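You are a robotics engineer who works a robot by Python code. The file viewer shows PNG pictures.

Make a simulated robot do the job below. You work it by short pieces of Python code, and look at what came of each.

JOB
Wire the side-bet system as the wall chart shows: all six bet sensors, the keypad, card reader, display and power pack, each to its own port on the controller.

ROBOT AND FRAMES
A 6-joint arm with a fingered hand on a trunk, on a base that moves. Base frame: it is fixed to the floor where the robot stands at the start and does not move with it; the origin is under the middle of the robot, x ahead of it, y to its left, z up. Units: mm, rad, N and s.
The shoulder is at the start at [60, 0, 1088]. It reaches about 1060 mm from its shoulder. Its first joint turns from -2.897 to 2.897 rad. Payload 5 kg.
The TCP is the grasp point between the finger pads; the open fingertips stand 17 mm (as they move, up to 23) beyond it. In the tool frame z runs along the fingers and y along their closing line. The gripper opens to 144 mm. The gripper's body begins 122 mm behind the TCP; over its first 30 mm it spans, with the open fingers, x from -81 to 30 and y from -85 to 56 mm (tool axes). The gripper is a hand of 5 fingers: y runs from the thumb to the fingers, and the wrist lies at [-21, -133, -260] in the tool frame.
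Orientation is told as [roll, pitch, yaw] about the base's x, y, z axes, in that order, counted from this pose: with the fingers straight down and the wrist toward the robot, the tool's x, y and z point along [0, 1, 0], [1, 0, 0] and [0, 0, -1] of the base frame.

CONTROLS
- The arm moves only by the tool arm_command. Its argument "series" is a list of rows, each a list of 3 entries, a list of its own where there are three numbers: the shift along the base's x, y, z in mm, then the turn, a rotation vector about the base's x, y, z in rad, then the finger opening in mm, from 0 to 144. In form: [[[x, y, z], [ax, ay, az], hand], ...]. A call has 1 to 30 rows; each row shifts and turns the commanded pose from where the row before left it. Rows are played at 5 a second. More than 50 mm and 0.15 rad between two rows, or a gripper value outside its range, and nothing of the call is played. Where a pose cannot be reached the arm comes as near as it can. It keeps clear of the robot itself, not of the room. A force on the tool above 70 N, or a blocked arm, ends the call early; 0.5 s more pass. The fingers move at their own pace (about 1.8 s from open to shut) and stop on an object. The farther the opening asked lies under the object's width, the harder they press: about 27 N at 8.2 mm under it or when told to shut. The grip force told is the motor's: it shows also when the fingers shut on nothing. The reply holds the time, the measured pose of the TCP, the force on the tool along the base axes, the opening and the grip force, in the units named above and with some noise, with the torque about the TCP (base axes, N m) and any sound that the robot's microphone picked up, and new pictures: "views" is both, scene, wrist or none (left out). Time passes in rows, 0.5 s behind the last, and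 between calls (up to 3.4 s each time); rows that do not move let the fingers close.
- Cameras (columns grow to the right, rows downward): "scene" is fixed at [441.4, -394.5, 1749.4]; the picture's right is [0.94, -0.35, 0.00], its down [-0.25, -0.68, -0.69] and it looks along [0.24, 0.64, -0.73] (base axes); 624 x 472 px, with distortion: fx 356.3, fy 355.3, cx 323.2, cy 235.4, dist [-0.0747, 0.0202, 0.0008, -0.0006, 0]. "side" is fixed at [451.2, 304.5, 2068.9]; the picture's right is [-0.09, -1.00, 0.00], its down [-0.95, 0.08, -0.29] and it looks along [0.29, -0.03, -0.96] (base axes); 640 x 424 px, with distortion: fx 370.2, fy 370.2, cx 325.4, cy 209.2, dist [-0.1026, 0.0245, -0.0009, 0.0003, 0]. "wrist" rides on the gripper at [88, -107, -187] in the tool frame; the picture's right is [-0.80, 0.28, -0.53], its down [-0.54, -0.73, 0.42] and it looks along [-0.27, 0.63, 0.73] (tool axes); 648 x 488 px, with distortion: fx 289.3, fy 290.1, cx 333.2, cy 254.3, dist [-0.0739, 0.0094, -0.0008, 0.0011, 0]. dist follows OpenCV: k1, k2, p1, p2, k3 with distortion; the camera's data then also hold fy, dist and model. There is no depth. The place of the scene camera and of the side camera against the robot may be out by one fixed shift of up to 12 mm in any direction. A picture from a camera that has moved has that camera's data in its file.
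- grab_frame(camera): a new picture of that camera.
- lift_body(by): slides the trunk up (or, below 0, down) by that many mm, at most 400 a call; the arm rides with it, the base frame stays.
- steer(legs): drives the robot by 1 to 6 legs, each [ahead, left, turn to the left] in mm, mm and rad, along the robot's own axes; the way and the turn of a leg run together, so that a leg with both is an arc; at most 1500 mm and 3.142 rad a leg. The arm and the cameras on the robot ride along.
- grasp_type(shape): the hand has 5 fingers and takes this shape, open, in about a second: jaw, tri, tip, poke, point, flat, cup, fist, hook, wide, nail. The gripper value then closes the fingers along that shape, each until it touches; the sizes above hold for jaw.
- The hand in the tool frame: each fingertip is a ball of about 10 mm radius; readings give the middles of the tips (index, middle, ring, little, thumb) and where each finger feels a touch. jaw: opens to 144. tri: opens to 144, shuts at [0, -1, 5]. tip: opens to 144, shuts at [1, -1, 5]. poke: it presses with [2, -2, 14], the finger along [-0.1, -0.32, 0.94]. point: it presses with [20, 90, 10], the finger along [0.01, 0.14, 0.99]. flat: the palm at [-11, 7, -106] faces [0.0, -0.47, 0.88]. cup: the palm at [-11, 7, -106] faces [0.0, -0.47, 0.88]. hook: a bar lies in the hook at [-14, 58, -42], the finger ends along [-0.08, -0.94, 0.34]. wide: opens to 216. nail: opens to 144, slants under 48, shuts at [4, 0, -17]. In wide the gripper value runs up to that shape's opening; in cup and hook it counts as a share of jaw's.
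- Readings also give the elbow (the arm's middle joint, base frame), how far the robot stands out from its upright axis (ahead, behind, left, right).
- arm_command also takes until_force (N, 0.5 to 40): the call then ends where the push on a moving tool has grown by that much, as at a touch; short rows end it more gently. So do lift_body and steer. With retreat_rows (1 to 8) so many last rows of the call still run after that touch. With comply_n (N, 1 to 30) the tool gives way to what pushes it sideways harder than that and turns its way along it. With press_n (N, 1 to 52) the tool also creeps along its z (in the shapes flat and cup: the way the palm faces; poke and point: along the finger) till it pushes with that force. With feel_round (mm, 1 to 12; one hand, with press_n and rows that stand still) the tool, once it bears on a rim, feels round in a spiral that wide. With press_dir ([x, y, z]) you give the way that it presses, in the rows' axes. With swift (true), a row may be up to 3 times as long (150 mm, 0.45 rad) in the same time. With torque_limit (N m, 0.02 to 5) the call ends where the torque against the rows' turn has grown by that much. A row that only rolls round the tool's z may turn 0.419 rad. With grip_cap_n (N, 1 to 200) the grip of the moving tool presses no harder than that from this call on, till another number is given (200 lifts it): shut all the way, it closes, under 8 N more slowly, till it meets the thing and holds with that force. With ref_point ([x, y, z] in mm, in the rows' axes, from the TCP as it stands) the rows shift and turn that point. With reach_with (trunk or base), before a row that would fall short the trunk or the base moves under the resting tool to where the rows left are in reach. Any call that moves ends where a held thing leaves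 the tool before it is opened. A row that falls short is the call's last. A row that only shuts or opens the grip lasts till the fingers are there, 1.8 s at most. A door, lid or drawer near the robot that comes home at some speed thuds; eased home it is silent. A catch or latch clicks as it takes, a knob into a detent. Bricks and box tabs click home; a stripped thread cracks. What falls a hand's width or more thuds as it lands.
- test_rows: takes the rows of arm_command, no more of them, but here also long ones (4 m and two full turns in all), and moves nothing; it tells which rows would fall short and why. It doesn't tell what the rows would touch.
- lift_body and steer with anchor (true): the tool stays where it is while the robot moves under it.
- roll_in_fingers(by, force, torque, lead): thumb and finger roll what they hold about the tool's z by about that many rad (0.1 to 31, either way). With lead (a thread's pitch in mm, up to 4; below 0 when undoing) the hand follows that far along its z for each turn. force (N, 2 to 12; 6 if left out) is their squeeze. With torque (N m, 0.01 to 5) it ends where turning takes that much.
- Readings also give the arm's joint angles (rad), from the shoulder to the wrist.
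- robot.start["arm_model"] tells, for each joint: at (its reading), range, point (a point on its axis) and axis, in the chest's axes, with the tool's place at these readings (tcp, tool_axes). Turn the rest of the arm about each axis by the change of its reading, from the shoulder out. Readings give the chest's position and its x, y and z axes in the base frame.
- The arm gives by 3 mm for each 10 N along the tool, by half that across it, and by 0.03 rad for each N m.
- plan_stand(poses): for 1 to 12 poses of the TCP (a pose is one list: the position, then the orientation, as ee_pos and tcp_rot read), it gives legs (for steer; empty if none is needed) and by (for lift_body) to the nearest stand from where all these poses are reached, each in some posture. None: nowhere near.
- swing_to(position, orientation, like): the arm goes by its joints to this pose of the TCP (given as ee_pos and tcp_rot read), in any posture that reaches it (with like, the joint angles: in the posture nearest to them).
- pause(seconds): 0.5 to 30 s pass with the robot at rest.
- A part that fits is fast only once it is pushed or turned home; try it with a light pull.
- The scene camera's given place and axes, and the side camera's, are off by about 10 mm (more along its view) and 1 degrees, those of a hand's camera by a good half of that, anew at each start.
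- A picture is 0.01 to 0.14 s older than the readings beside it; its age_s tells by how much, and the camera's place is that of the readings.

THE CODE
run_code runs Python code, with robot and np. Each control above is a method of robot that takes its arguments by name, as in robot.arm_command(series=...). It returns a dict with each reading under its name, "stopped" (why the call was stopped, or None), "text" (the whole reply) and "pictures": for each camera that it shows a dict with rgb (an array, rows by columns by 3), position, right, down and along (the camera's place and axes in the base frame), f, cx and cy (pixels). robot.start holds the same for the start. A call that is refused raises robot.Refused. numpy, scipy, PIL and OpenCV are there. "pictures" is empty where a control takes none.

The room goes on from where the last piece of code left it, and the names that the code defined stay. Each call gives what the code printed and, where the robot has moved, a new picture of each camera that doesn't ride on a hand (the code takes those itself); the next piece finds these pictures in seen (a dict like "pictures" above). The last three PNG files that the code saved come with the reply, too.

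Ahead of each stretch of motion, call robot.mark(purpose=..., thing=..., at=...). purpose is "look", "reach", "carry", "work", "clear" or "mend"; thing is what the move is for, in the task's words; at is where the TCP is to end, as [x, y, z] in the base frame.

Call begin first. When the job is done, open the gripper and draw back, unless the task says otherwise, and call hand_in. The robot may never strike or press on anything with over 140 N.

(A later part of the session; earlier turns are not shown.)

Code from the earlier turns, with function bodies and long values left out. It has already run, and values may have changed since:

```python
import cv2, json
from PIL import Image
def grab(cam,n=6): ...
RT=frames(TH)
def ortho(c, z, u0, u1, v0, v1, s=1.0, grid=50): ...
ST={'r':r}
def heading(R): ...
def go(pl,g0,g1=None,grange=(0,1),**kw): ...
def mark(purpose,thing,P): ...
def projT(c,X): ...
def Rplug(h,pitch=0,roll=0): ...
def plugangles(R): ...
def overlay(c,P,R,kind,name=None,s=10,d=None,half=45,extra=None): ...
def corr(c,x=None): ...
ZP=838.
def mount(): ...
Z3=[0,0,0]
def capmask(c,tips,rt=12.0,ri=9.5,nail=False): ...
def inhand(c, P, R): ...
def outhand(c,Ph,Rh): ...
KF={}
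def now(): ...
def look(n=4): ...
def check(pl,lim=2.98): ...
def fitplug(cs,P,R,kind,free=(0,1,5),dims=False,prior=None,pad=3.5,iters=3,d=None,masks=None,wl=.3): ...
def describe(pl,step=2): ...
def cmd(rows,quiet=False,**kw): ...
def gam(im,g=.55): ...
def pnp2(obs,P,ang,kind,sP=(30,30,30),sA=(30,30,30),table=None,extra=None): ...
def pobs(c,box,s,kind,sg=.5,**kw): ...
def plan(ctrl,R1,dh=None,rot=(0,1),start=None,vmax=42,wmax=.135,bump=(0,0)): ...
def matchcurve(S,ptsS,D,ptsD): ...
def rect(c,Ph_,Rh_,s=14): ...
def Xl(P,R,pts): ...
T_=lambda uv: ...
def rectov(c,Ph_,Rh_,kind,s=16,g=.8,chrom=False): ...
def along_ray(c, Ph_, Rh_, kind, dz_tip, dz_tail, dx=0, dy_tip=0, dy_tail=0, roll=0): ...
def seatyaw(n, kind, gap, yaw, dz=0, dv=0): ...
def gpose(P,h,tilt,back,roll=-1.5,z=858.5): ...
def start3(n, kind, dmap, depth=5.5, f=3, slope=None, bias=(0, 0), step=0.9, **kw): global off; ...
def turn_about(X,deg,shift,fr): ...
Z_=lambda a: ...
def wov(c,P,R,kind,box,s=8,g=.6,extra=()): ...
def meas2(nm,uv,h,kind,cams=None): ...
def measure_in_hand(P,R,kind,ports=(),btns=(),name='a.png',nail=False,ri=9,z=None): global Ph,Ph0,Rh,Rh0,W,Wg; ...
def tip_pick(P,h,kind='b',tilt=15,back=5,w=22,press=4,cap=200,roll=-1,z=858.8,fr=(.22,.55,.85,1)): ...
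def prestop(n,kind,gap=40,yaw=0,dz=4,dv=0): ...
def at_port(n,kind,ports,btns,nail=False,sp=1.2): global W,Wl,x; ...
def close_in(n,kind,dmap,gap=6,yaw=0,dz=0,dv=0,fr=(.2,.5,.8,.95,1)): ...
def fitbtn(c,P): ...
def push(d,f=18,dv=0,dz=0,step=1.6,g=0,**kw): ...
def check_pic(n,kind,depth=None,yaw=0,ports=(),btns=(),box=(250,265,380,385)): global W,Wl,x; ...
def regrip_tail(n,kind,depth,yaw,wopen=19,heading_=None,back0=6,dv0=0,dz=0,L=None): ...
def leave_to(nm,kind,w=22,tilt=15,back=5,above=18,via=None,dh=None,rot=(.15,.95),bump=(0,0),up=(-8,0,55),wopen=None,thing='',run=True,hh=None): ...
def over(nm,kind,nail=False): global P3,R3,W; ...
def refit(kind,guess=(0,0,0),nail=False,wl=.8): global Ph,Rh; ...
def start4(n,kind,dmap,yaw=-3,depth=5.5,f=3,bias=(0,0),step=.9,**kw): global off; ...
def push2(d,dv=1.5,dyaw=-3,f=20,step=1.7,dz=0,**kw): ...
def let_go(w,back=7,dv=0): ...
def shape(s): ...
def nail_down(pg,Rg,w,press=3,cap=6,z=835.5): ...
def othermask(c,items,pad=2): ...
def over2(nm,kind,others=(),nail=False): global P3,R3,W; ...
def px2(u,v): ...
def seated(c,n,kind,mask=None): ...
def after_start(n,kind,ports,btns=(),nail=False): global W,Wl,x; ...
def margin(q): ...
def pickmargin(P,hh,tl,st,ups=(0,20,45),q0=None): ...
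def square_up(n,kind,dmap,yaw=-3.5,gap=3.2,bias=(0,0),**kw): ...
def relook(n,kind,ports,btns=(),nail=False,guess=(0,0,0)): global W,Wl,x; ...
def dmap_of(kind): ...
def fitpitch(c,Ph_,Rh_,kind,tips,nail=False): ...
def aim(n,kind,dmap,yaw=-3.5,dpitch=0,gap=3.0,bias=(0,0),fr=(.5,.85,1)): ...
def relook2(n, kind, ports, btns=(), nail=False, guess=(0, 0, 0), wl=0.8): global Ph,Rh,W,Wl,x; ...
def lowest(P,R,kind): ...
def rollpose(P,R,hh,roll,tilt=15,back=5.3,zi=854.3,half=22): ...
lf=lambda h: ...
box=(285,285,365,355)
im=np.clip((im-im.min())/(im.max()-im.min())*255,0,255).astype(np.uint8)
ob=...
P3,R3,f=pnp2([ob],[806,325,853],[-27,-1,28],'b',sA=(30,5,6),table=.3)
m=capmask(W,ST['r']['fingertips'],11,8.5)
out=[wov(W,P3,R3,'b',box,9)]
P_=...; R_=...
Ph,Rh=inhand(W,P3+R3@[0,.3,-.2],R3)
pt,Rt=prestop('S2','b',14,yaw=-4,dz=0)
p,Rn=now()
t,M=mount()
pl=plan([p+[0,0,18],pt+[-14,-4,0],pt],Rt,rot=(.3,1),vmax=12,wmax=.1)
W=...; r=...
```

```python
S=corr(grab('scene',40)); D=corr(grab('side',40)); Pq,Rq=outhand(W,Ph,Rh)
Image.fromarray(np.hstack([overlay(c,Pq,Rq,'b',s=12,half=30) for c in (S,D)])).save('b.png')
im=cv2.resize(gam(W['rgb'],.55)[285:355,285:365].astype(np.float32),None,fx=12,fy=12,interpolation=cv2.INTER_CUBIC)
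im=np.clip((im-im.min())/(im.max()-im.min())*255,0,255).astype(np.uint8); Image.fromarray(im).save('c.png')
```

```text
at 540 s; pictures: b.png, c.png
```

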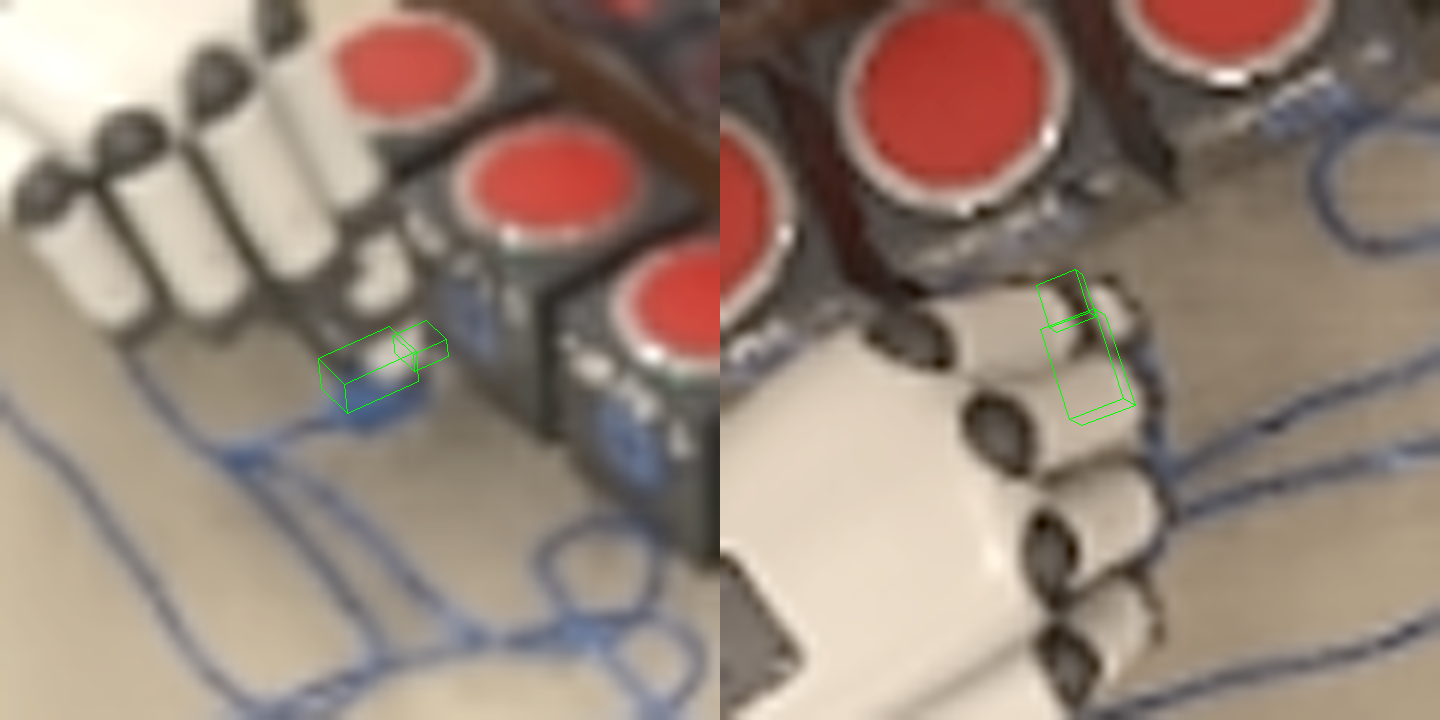

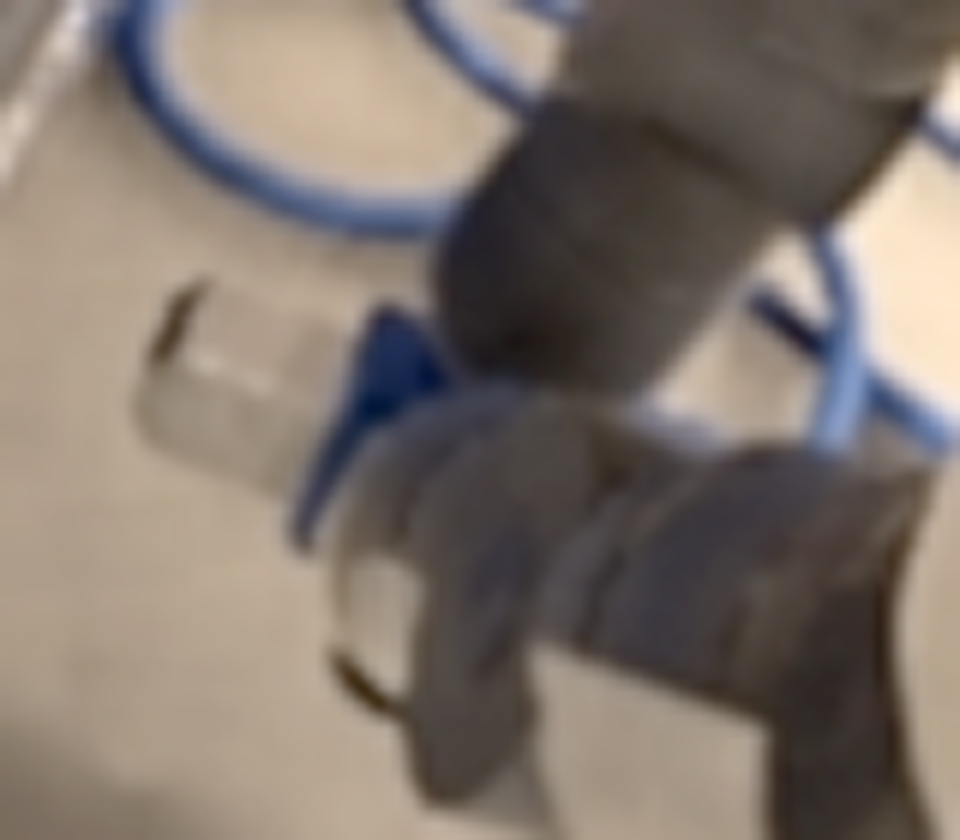

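```python
for hh in (-90,-100,-110):
    print(hh,[(z,round(pickmargin(np.array([705,312,850]),hh,15,(216,281,z),(0,20),q0=np.array([-.1,.7,1.4,-.8,2.3,2.7]))[0],2)) for z in (1024,980,940,900)])
p,Rn=now(); Phq=Ph+[0,1.5,8.5]; print(heading(Rn),plugangles(Rn@Rh),p+Rn@Phq)
Rg=Rplug(-97,0,13)@Rh.T; tg=np.array([704,311,855.])-Rg@Phq; print(tg,heading(Rg),'thumb',tg+Rg@[0,-11,3])
pl=plan([p+[-35,14,2],[735,372,888],[706,340,884],tg],Rg,rot=(.05,.92),vmax=17,wmax=.09); check(pl); describe(pl,4)
```

```text
-90 [(1024, 0.22), (980, 0.31), (940, 0.4), (900, 0.28)]
-100 [(1024, 0.13), (980, 0.21), (940, 0.3), (900, 0.25)]
-110 [(1024, 0.03), (980, 0.1), (940, 0.18), (900, 0.25)]
10.132929722886391 [-4.01 -0.   -0.02] [834.56 345.18 871.59]
[705.56 313.59 869.52] -85.53435677808076 thumb [715.46 313.02 863.88]
rows 22 maxerr 0.0 max dq 0.08 qmax [-0.19  0.76  1.77 -1.05  2.65  2.37] qmin [-0.59  0.56  1.34 -1.62  1.8   1.93] end [-0.19  0.73  1.41 -1.05  2.51  2.37]
0 [832. 350. 885.] h 10 lean 30 wrist [ 740.  577. 1045.] cam [ 864.  542. 1013.] [-0.57  0.57  1.76 -1.62  1.8   2.02]
4 [792. 360. 887.] h -2 lean 29 wrist [ 746.  597. 1053.] cam [ 861.  537. 1020.] [-0.59  0.6   1.69 -1.55  1.98  1.99]
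8 [765. 360. 886.] h -22 lean 26 wrist [ 799.  591. 1063.] cam [ 888.  498. 1029.] [-0.53  0.68  1.52 -1.49  2.27  1.94]
12 [745. 356. 885.] h -43 lean 24 wrist [ 848.  557. 1072.] cam [ 901.  440. 1036.] [-0.45  0.74  1.39 -1.45  2.51  1.94]
16 [727. 348. 883.] h -63 lean 22 wrist [ 883.  500. 1079.] cam [ 895.  372. 1043.] [-0.34  0.76  1.34 -1.35  2.64  2.05]
20 [710. 329. 877.] h -84 lean 20 wrist [ 899.  420. 1081.] cam [ 868.  296. 1044.] [-0.22  0.74  1.37 -1.1   2.58  2.33]
22 [706. 314. 870.] h -86 lean 20 wrist [ 896.  399. 1075.] cam [ 862.  275. 1038.] [-0.19  0.73  1.41 -1.05  2.51  2.37]
at 540 s; pictures: none, as the robot has not moved
```

```python
Rg=Rplug(-93,0,12)@Rh.T; tg=np.array([703,313,854.5])-Rg@Phq
pl=plan([p+[-35,14,2],[735,372,888],[705,342,884],tg],Rg,rot=(.05,.92),vmax=17,wmax=.09)
if check(pl):
    mark('mend','blue plug for Seat 2',tg); r=go(pl,0,grip_cap_n=6); print(r['fingertips'][0],r['fingertips'][4])
    W=look(12); Image.fromarray(cv2.resize(gam(W['rgb'],.7),None,fx=1.6,fy=1.6,interpolation=cv2.INTER_CUBIC)).save('c.png')
    Image.fromarray(cv2.resize(gam(W['rgb'],.55)[285:355,285:365],None,fx=12,fy=12,interpolation=cv2.INTER_CUBIC)).save('a.png')
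```

```text
rows 21 maxerr 0.0 max dq 0.08 qmax [-0.21  0.76  1.77 -1.1   2.64  2.32] qmin [-0.59  0.56  1.35 -1.62  1.8   1.93] end [-0.21  0.73  1.41 -1.1   2.53  2.32]
t 543.5 stop stopped in row 18: the held thing left the tool; the commanded pose is now the measured one | tcp [723.37 349.27 883.  ] h -62.66 z-axis [-10.87 -18.88] | [-0.2, -0.4, -0.2] [0.01, 0.02, -0.02] 0.0 5.6 q [-0.35  0.75  1.36 -1.34  2.62  2.06]
    ["joints allow a turn about the tool's z of: [0.873, -5.061]", 'stopped in row 18: the held thing left the tool; the commanded pose is now the measured one']
[2.2, 6.5, 5.2] [1.6, -9.5, 2.7]
at 544 s; pictures: scene, side, c.png, a.png
```

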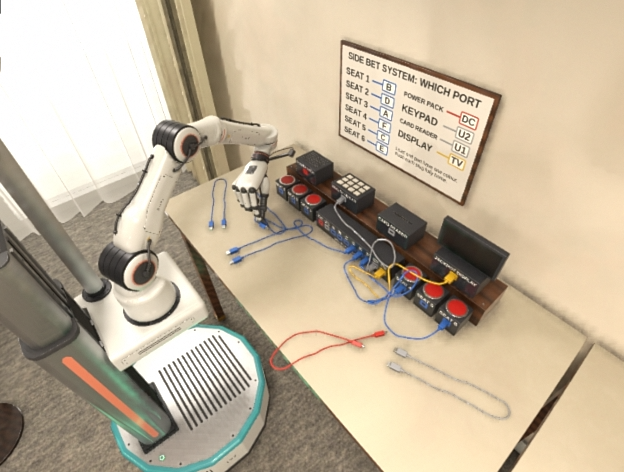

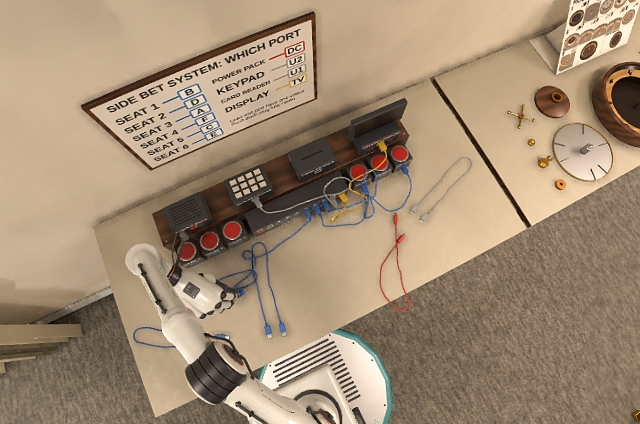

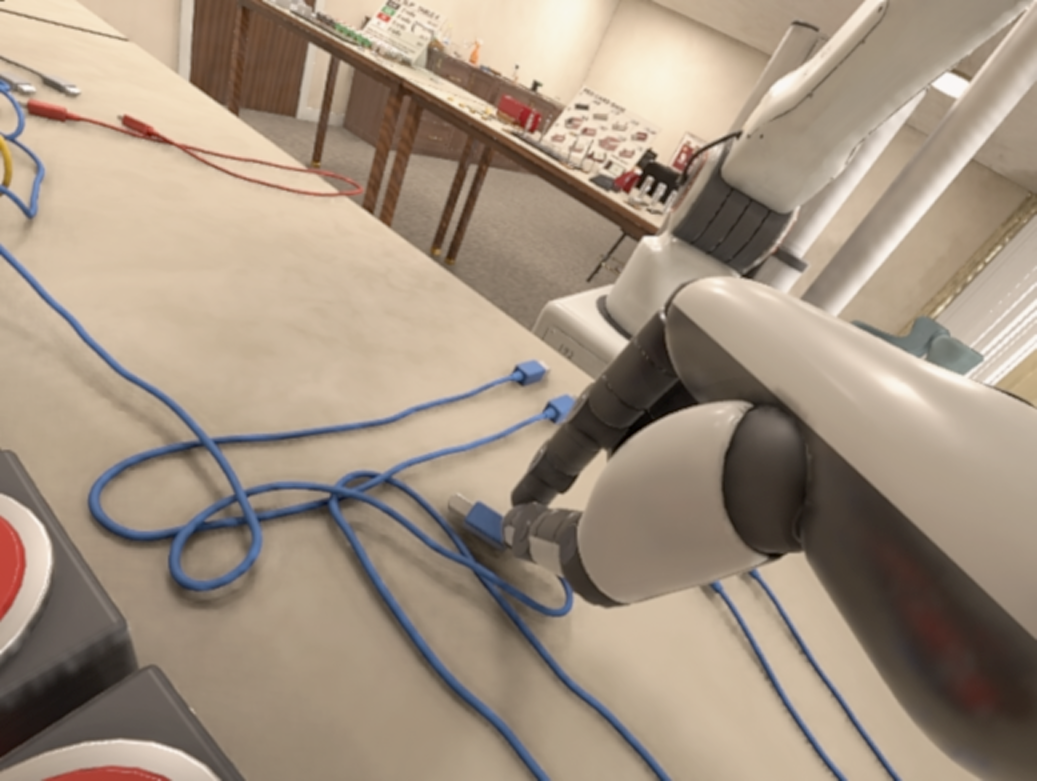

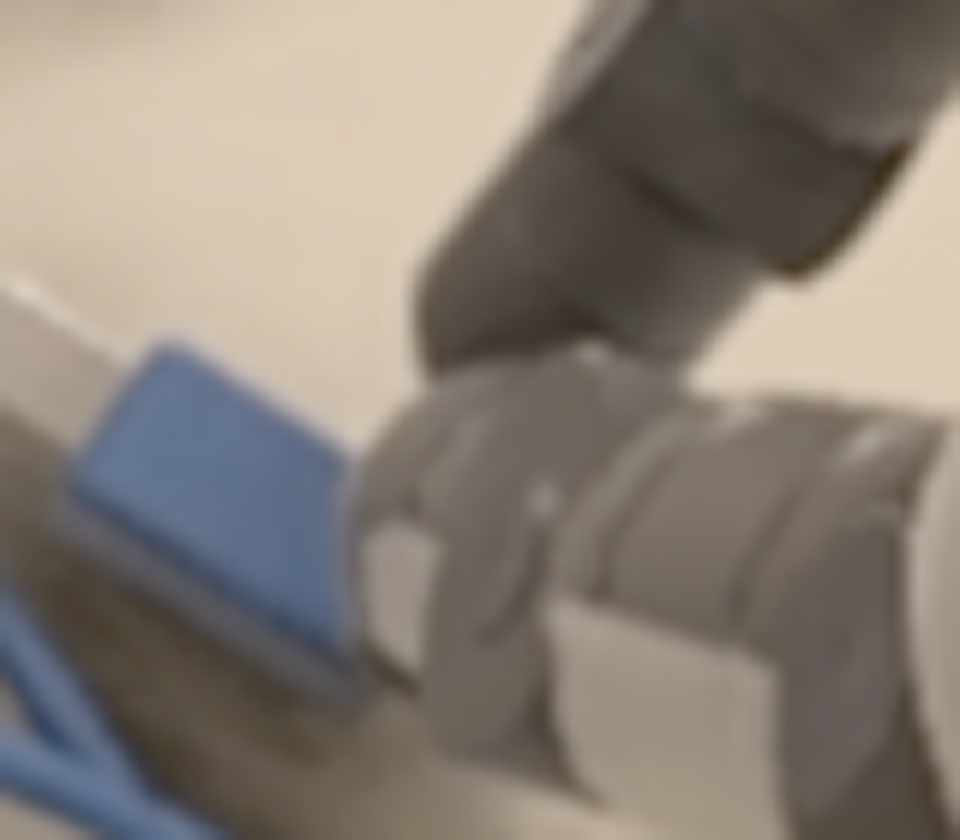

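```python
W=look(30); S=corr(grab('scene',30)); D=corr(grab('side',30)); box=(270,295,340,355)
im=cv2.resize(gam(W['rgb'],.6)[295:355,270:340].astype(np.float32),None,fx=14,fy=14,interpolation=cv2.INTER_CUBIC)
im=np.clip((im-im.min())/(im.max()-im.min())*255,0,255).astype(np.uint8); Image.fromarray(im).save('c.png')
Image.fromarray(gam(ortho(W,847,660,860,220,440,4.5,grid=20),.7)).save('a.png')
Image.fromarray(np.hstack([ortho(c,850,660,860,220,440,3,grid=20) for c in (S,D)])).save('b.png')
```

```text
at 544 s; pictures: c.png, a.png, b.png
```

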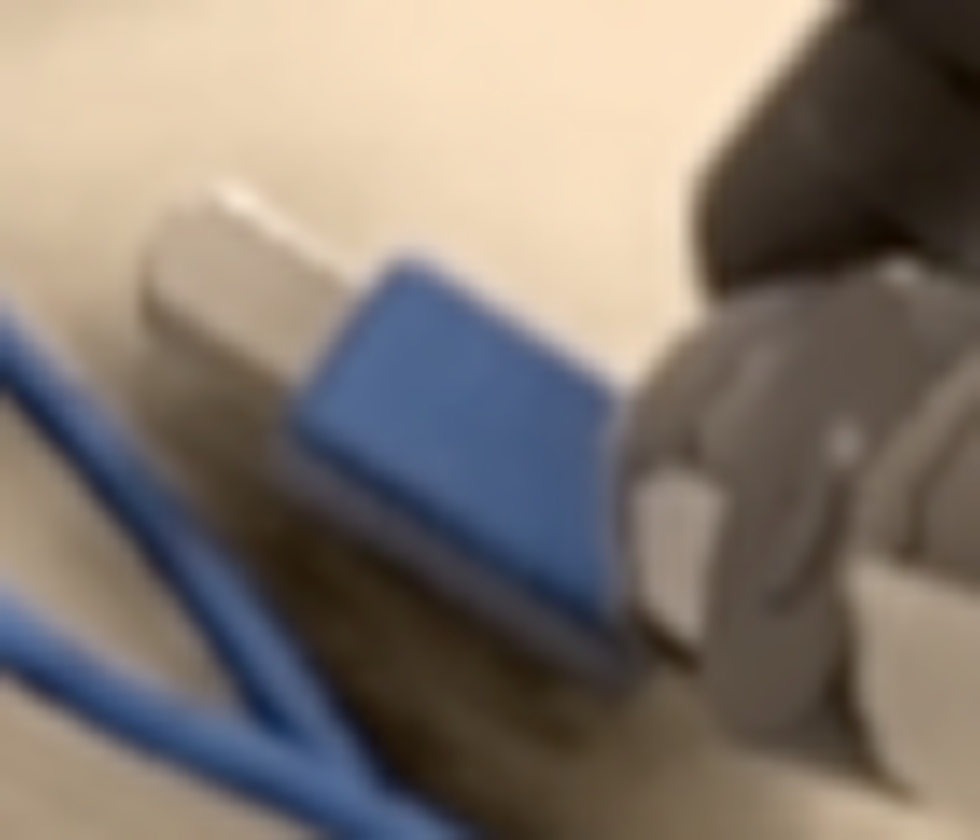

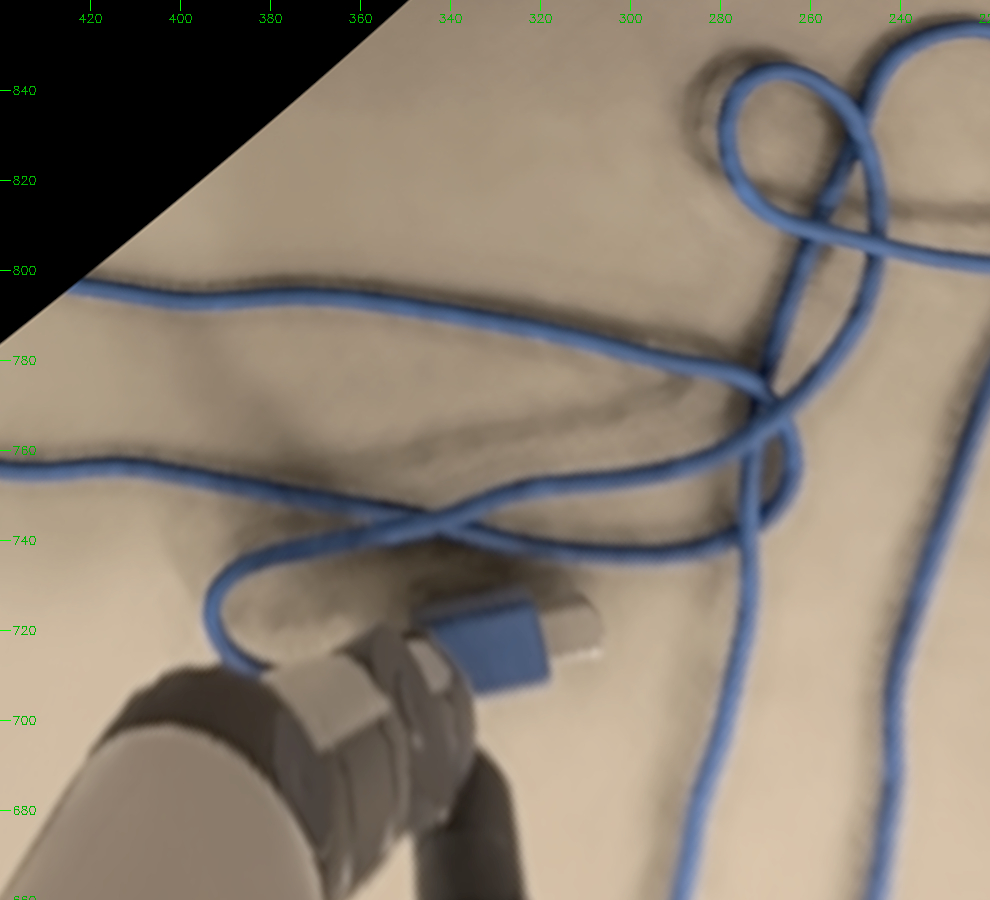

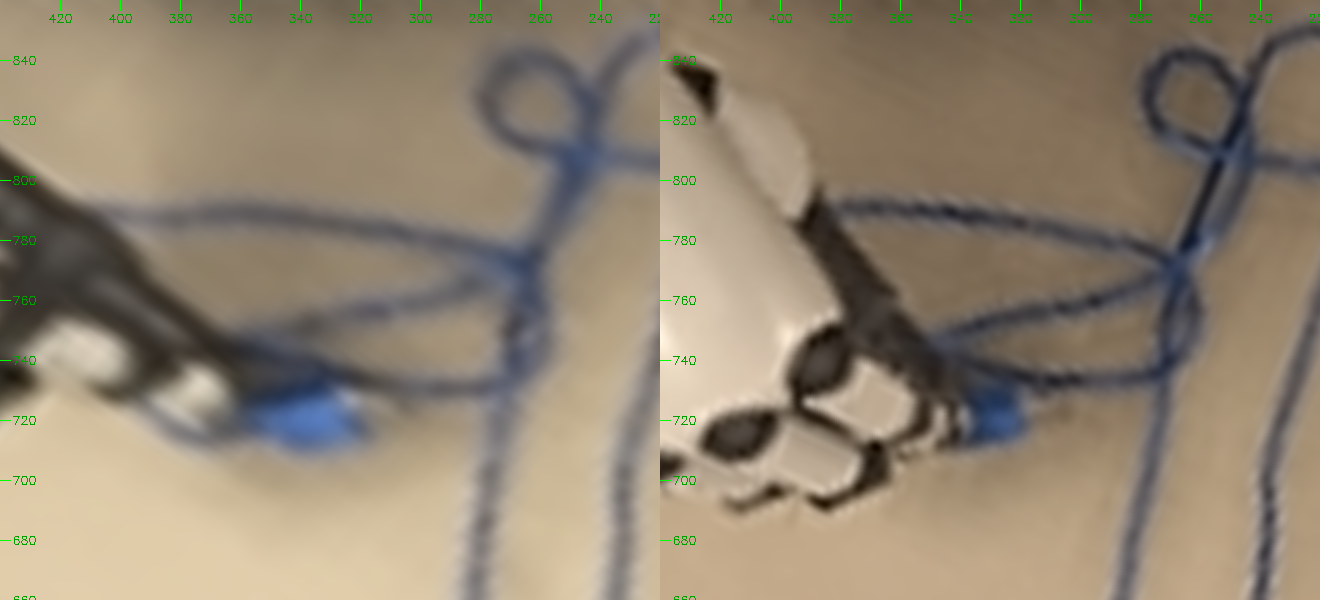

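```python
import inspect
W=look(14); S=corr(grab('scene')); D=corr(grab('side'))
Image.fromarray(cv2.resize(gam(W['rgb'],.8),None,fx=1.8,fy=1.8,interpolation=cv2.INTER_CUBIC)).save('a.png')
Image.fromarray(cv2.resize(gam(D['rgb'],.8),None,fx=2,fy=2,interpolation=cv2.INTER_CUBIC)).save('b.png')
Image.fromarray(cv2.resize(gam(S['rgb'],.8),None,fx=2,fy=2,interpolation=cv2.INTER_CUBIC)).save('c.png')
```

```text
at 544 s; pictures: a.png, b.png, c.png
```

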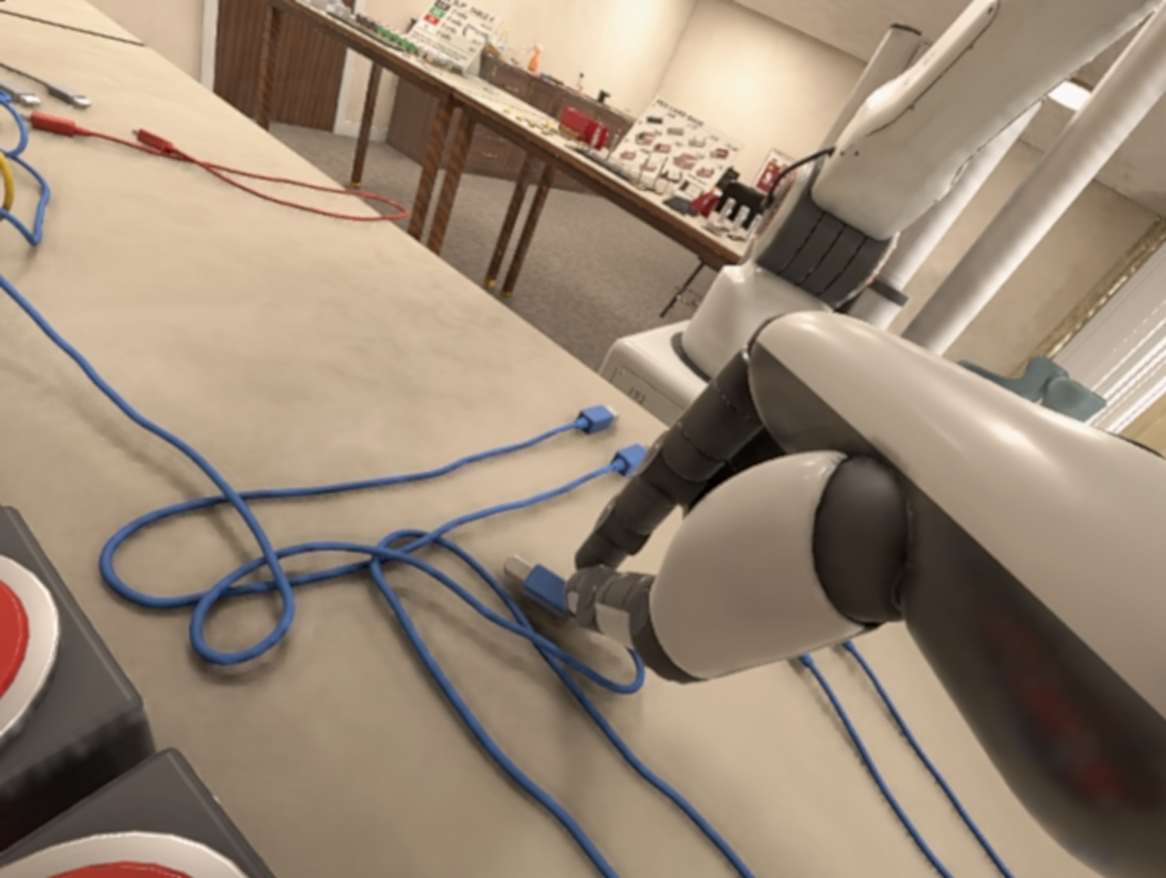

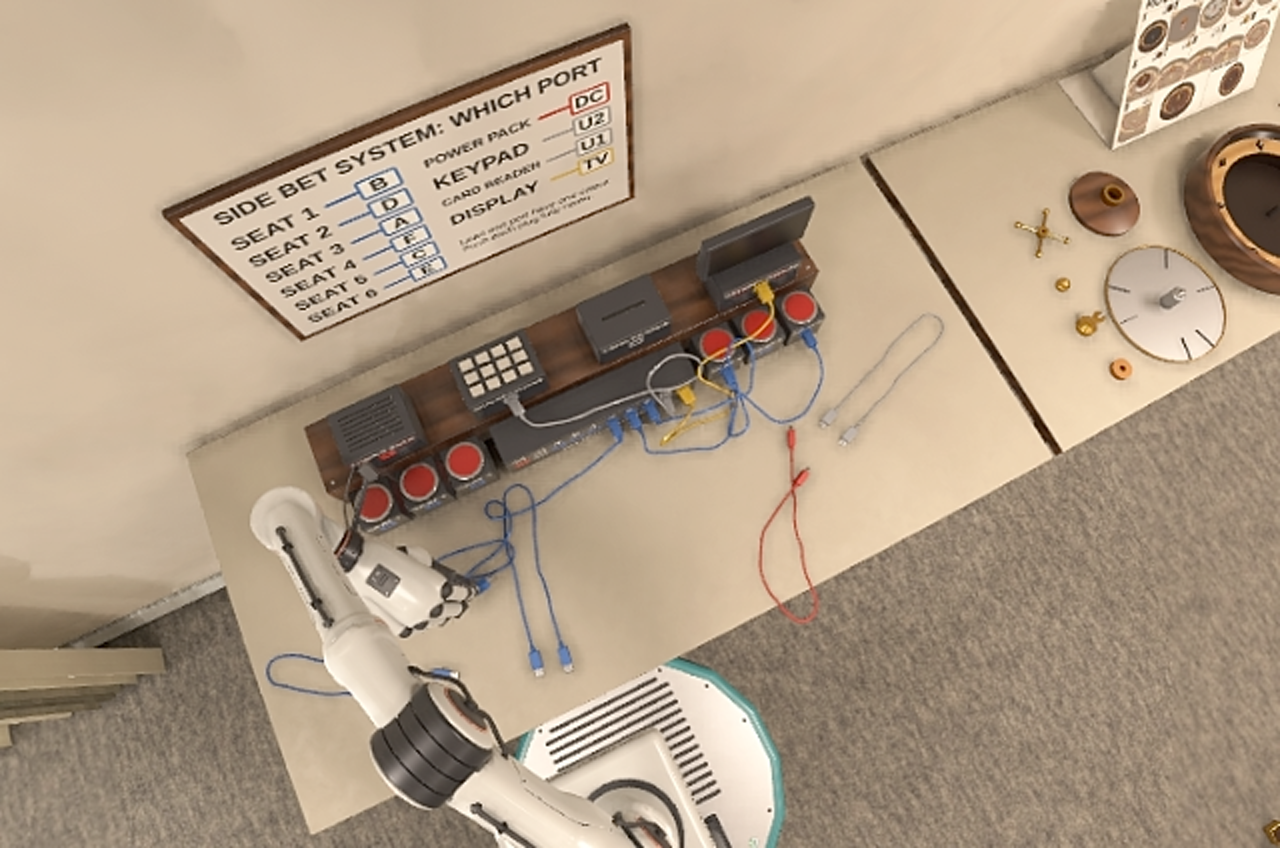

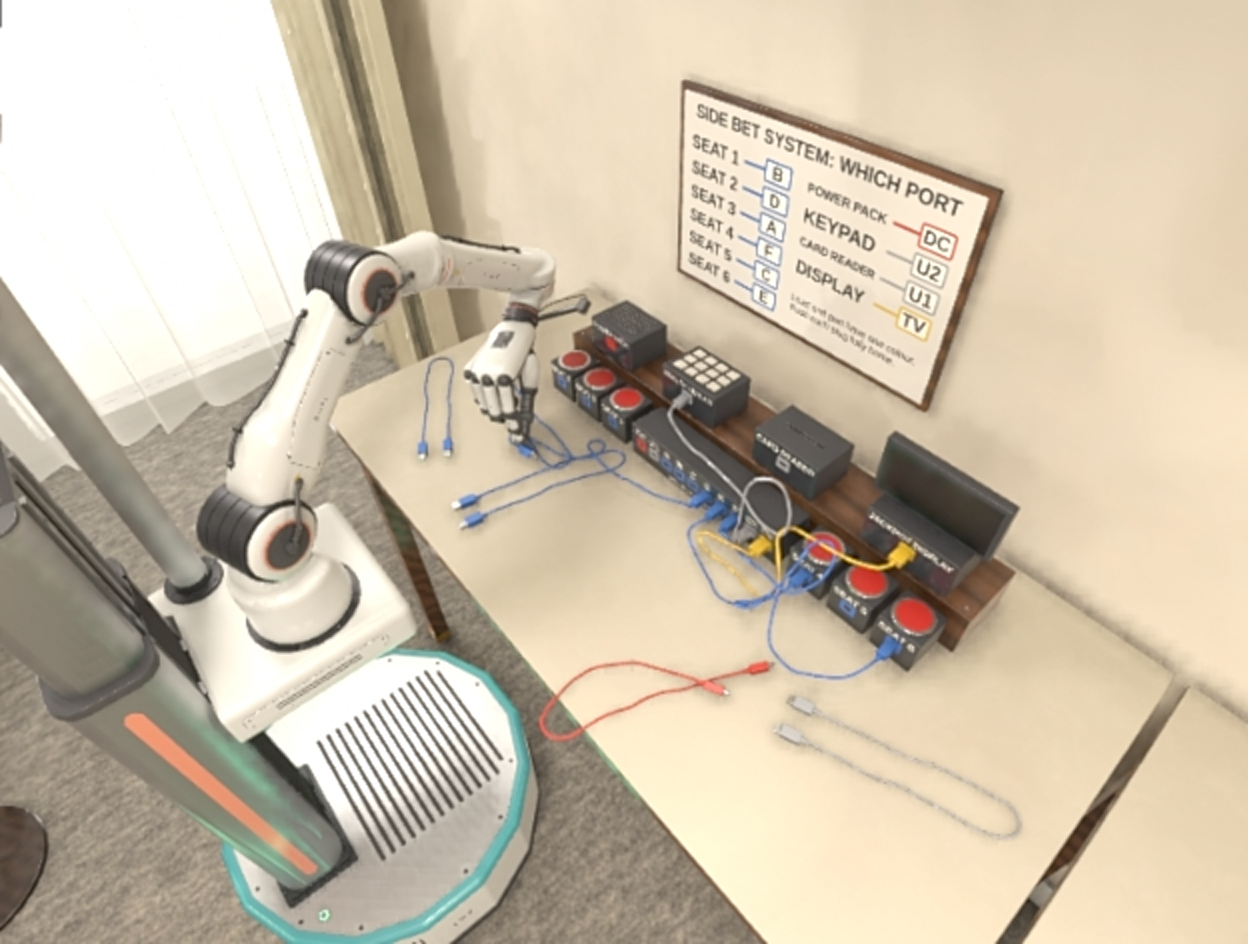

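```python
def crop(c,box,s,g=.75): return cv2.resize(gam(c['rgb'][box[1]:box[3],box[0]:box[2]],g),None,fx=s,fy=s,interpolation=cv2.INTER_CUBIC)
box=(270,295,340,355)
Image.fromarray(crop(W,box,14)).save('a.png')
ms=projT(S,np.array([722,333,852.])); md=projT(D,np.array([722,333,852.])); print(ms,md)
bs=(int(ms[0])-25,int(ms[1])-25,int(ms[0])+25,int(ms[1])+25); bd=(int(md[0])-25,int(md[1])-25,int(md[0])+25,int(md[1])+25)
Image.fromarray(np.hstack([crop(S,bs,14,1.2),crop(D,bd,14,.9)])).save('b.png')
Image.fromarray(gam(ortho(W,847,660,860,220,440,5,grid=20),.8)).save('c.png')
```

```text
[263.11 224.89] [239.66 292.41]
at 544 s; pictures: a.png, b.png, c.png
```

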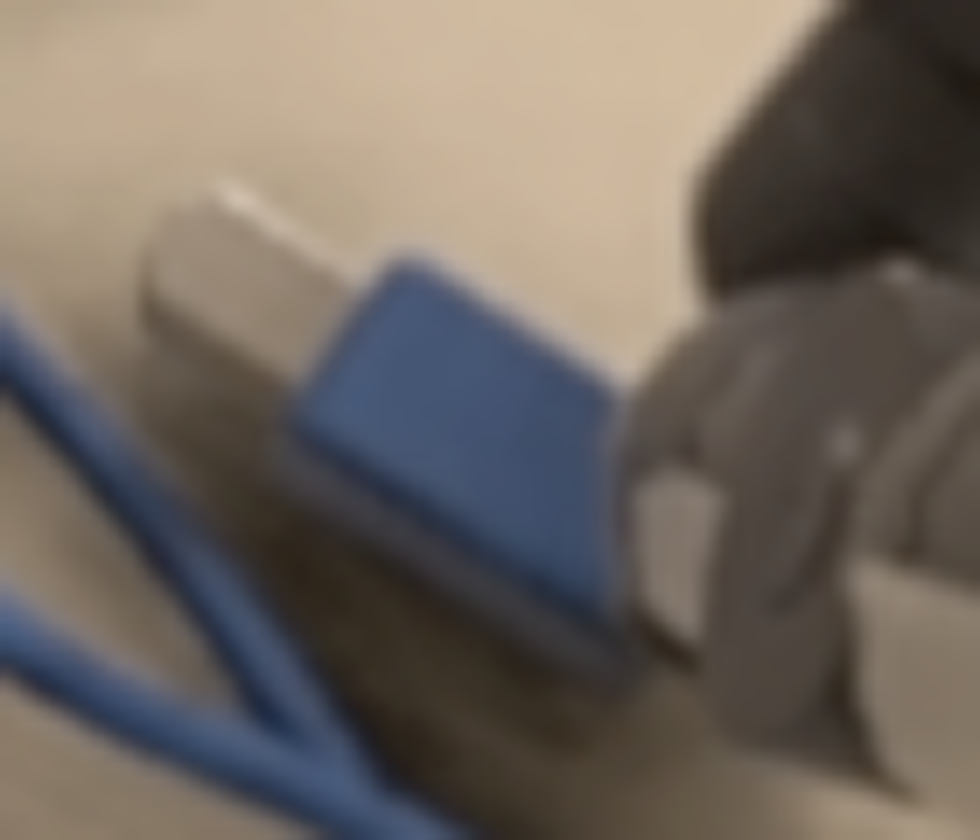

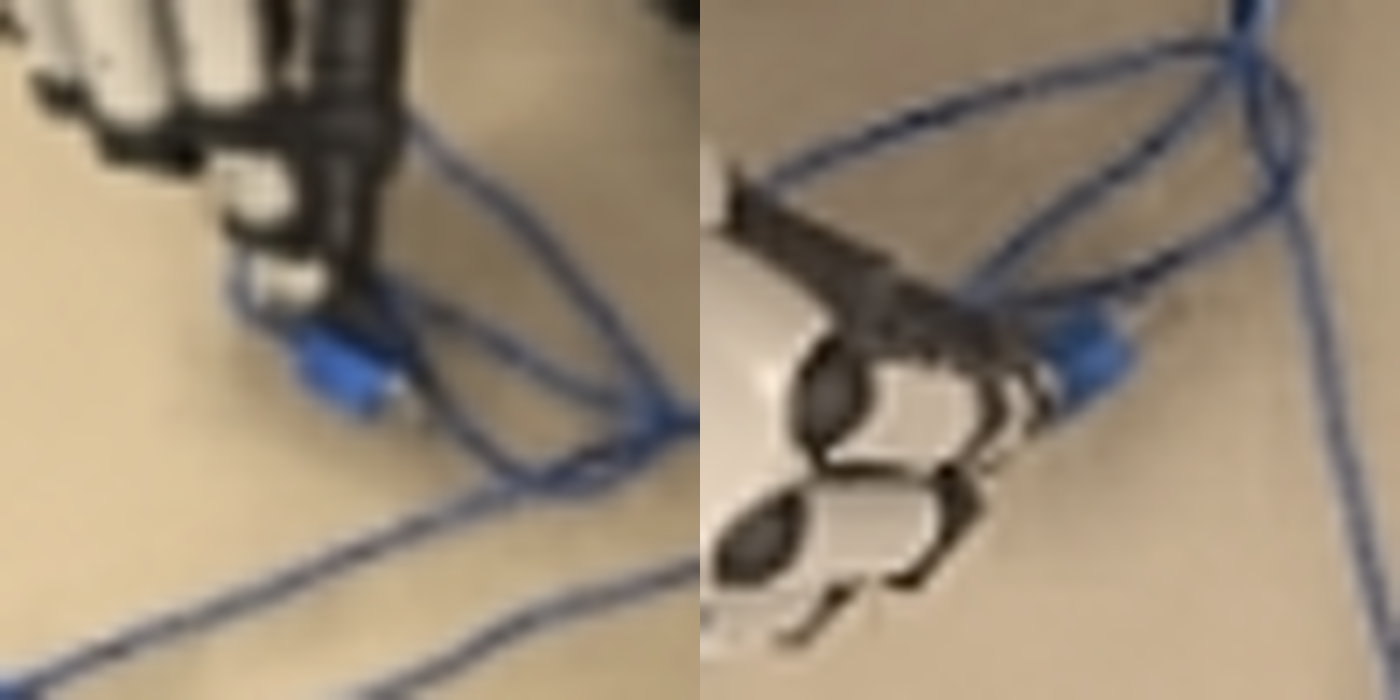

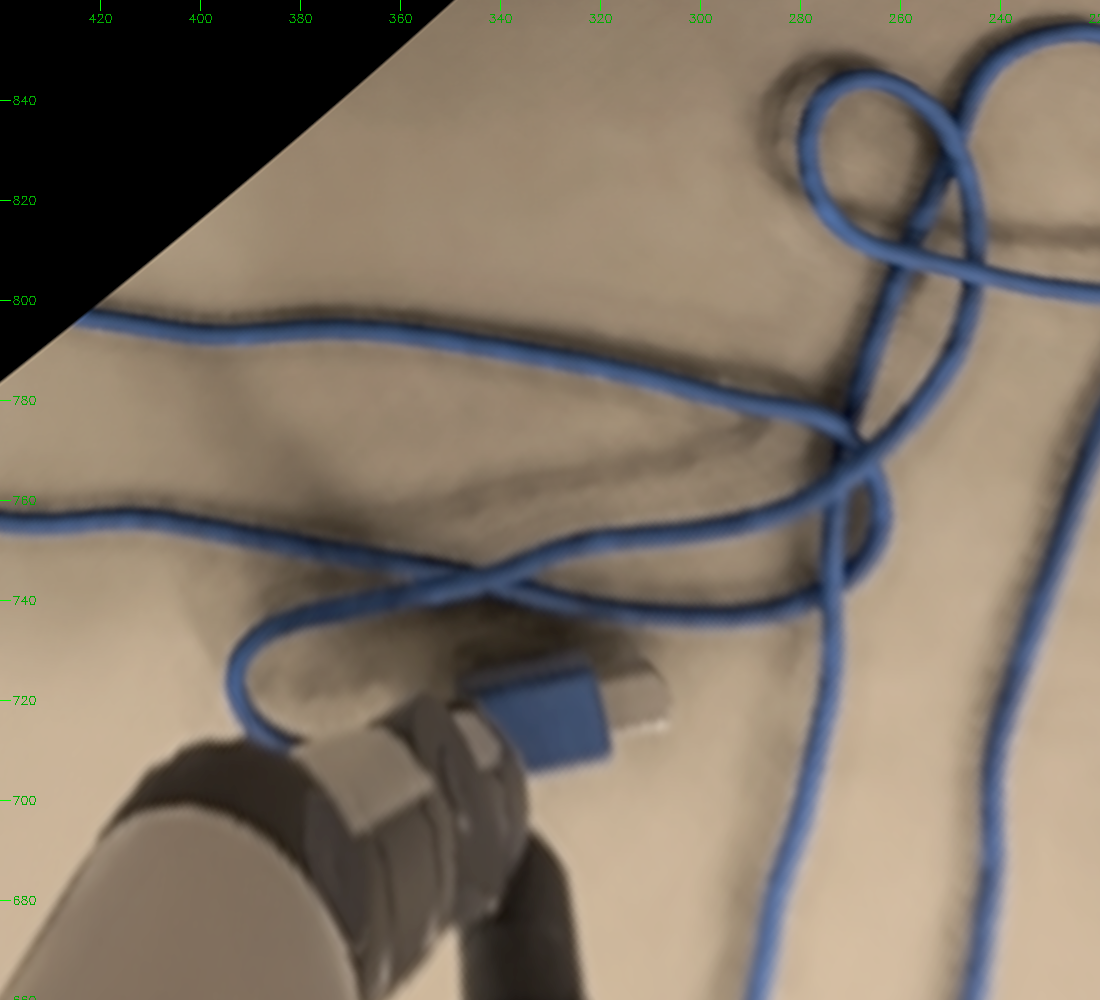

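```python
print('cam',RT@W['position'])
s=14
# A: big face = top face, dark face = left side ; B: big face = left side, dark face = underside
oa=[pobs(W,box,s,'b',.5,bfxu=(405,250),bfnu=(290,425),bfnd=(270,480),tfxu=(222,180))]
ob=[pobs(W,box,s,'b',.5,bfnu=(405,250),bfnd=(290,425),bfxd=(270,480),tfnu=(222,180))]
res=[]
for nm,o,r0 in(('A',oa,0),('B',ob,60)):
    P,R,f=pnp2(o,(722,333,853),(-80,0,r0),'b',table=.3,sA=(30,6,60)); print(nm,P.round(1),plugangles(R).round(1),f.round(1)); res.append((P,R))
Image.fromarray(np.hstack([wov(W,P,R,'b',box,10) for P,R in res])).save('a.png')
Image.fromarray(np.vstack([np.hstack([overlay(c,P,R,'b',s=14,half=15) for c in (S,D)]) for P,R in res])).save('b.png')
```

```text
cam [ 891.77  374.12 1045.15]
A [721.3 335.2 852.9] [-77.3  -4.  -18.3] [ 1.1 -2.8 -0.1  0.5 -0.4  3.5 -0.2 -0.7 -0.   0.1 -0.   0.1 -0.7 -0.3 -0.1]
B [724.3 336.1 853.8] [-81.2   1.2  63. ] [ 0.5  1.4  0.  -1.1  0.1 -0.2 -0.8  0.2  0.1  0.1  0.  -0.   0.2  0.1  0. ]
at 544 s; pictures: a.png, b.png
```

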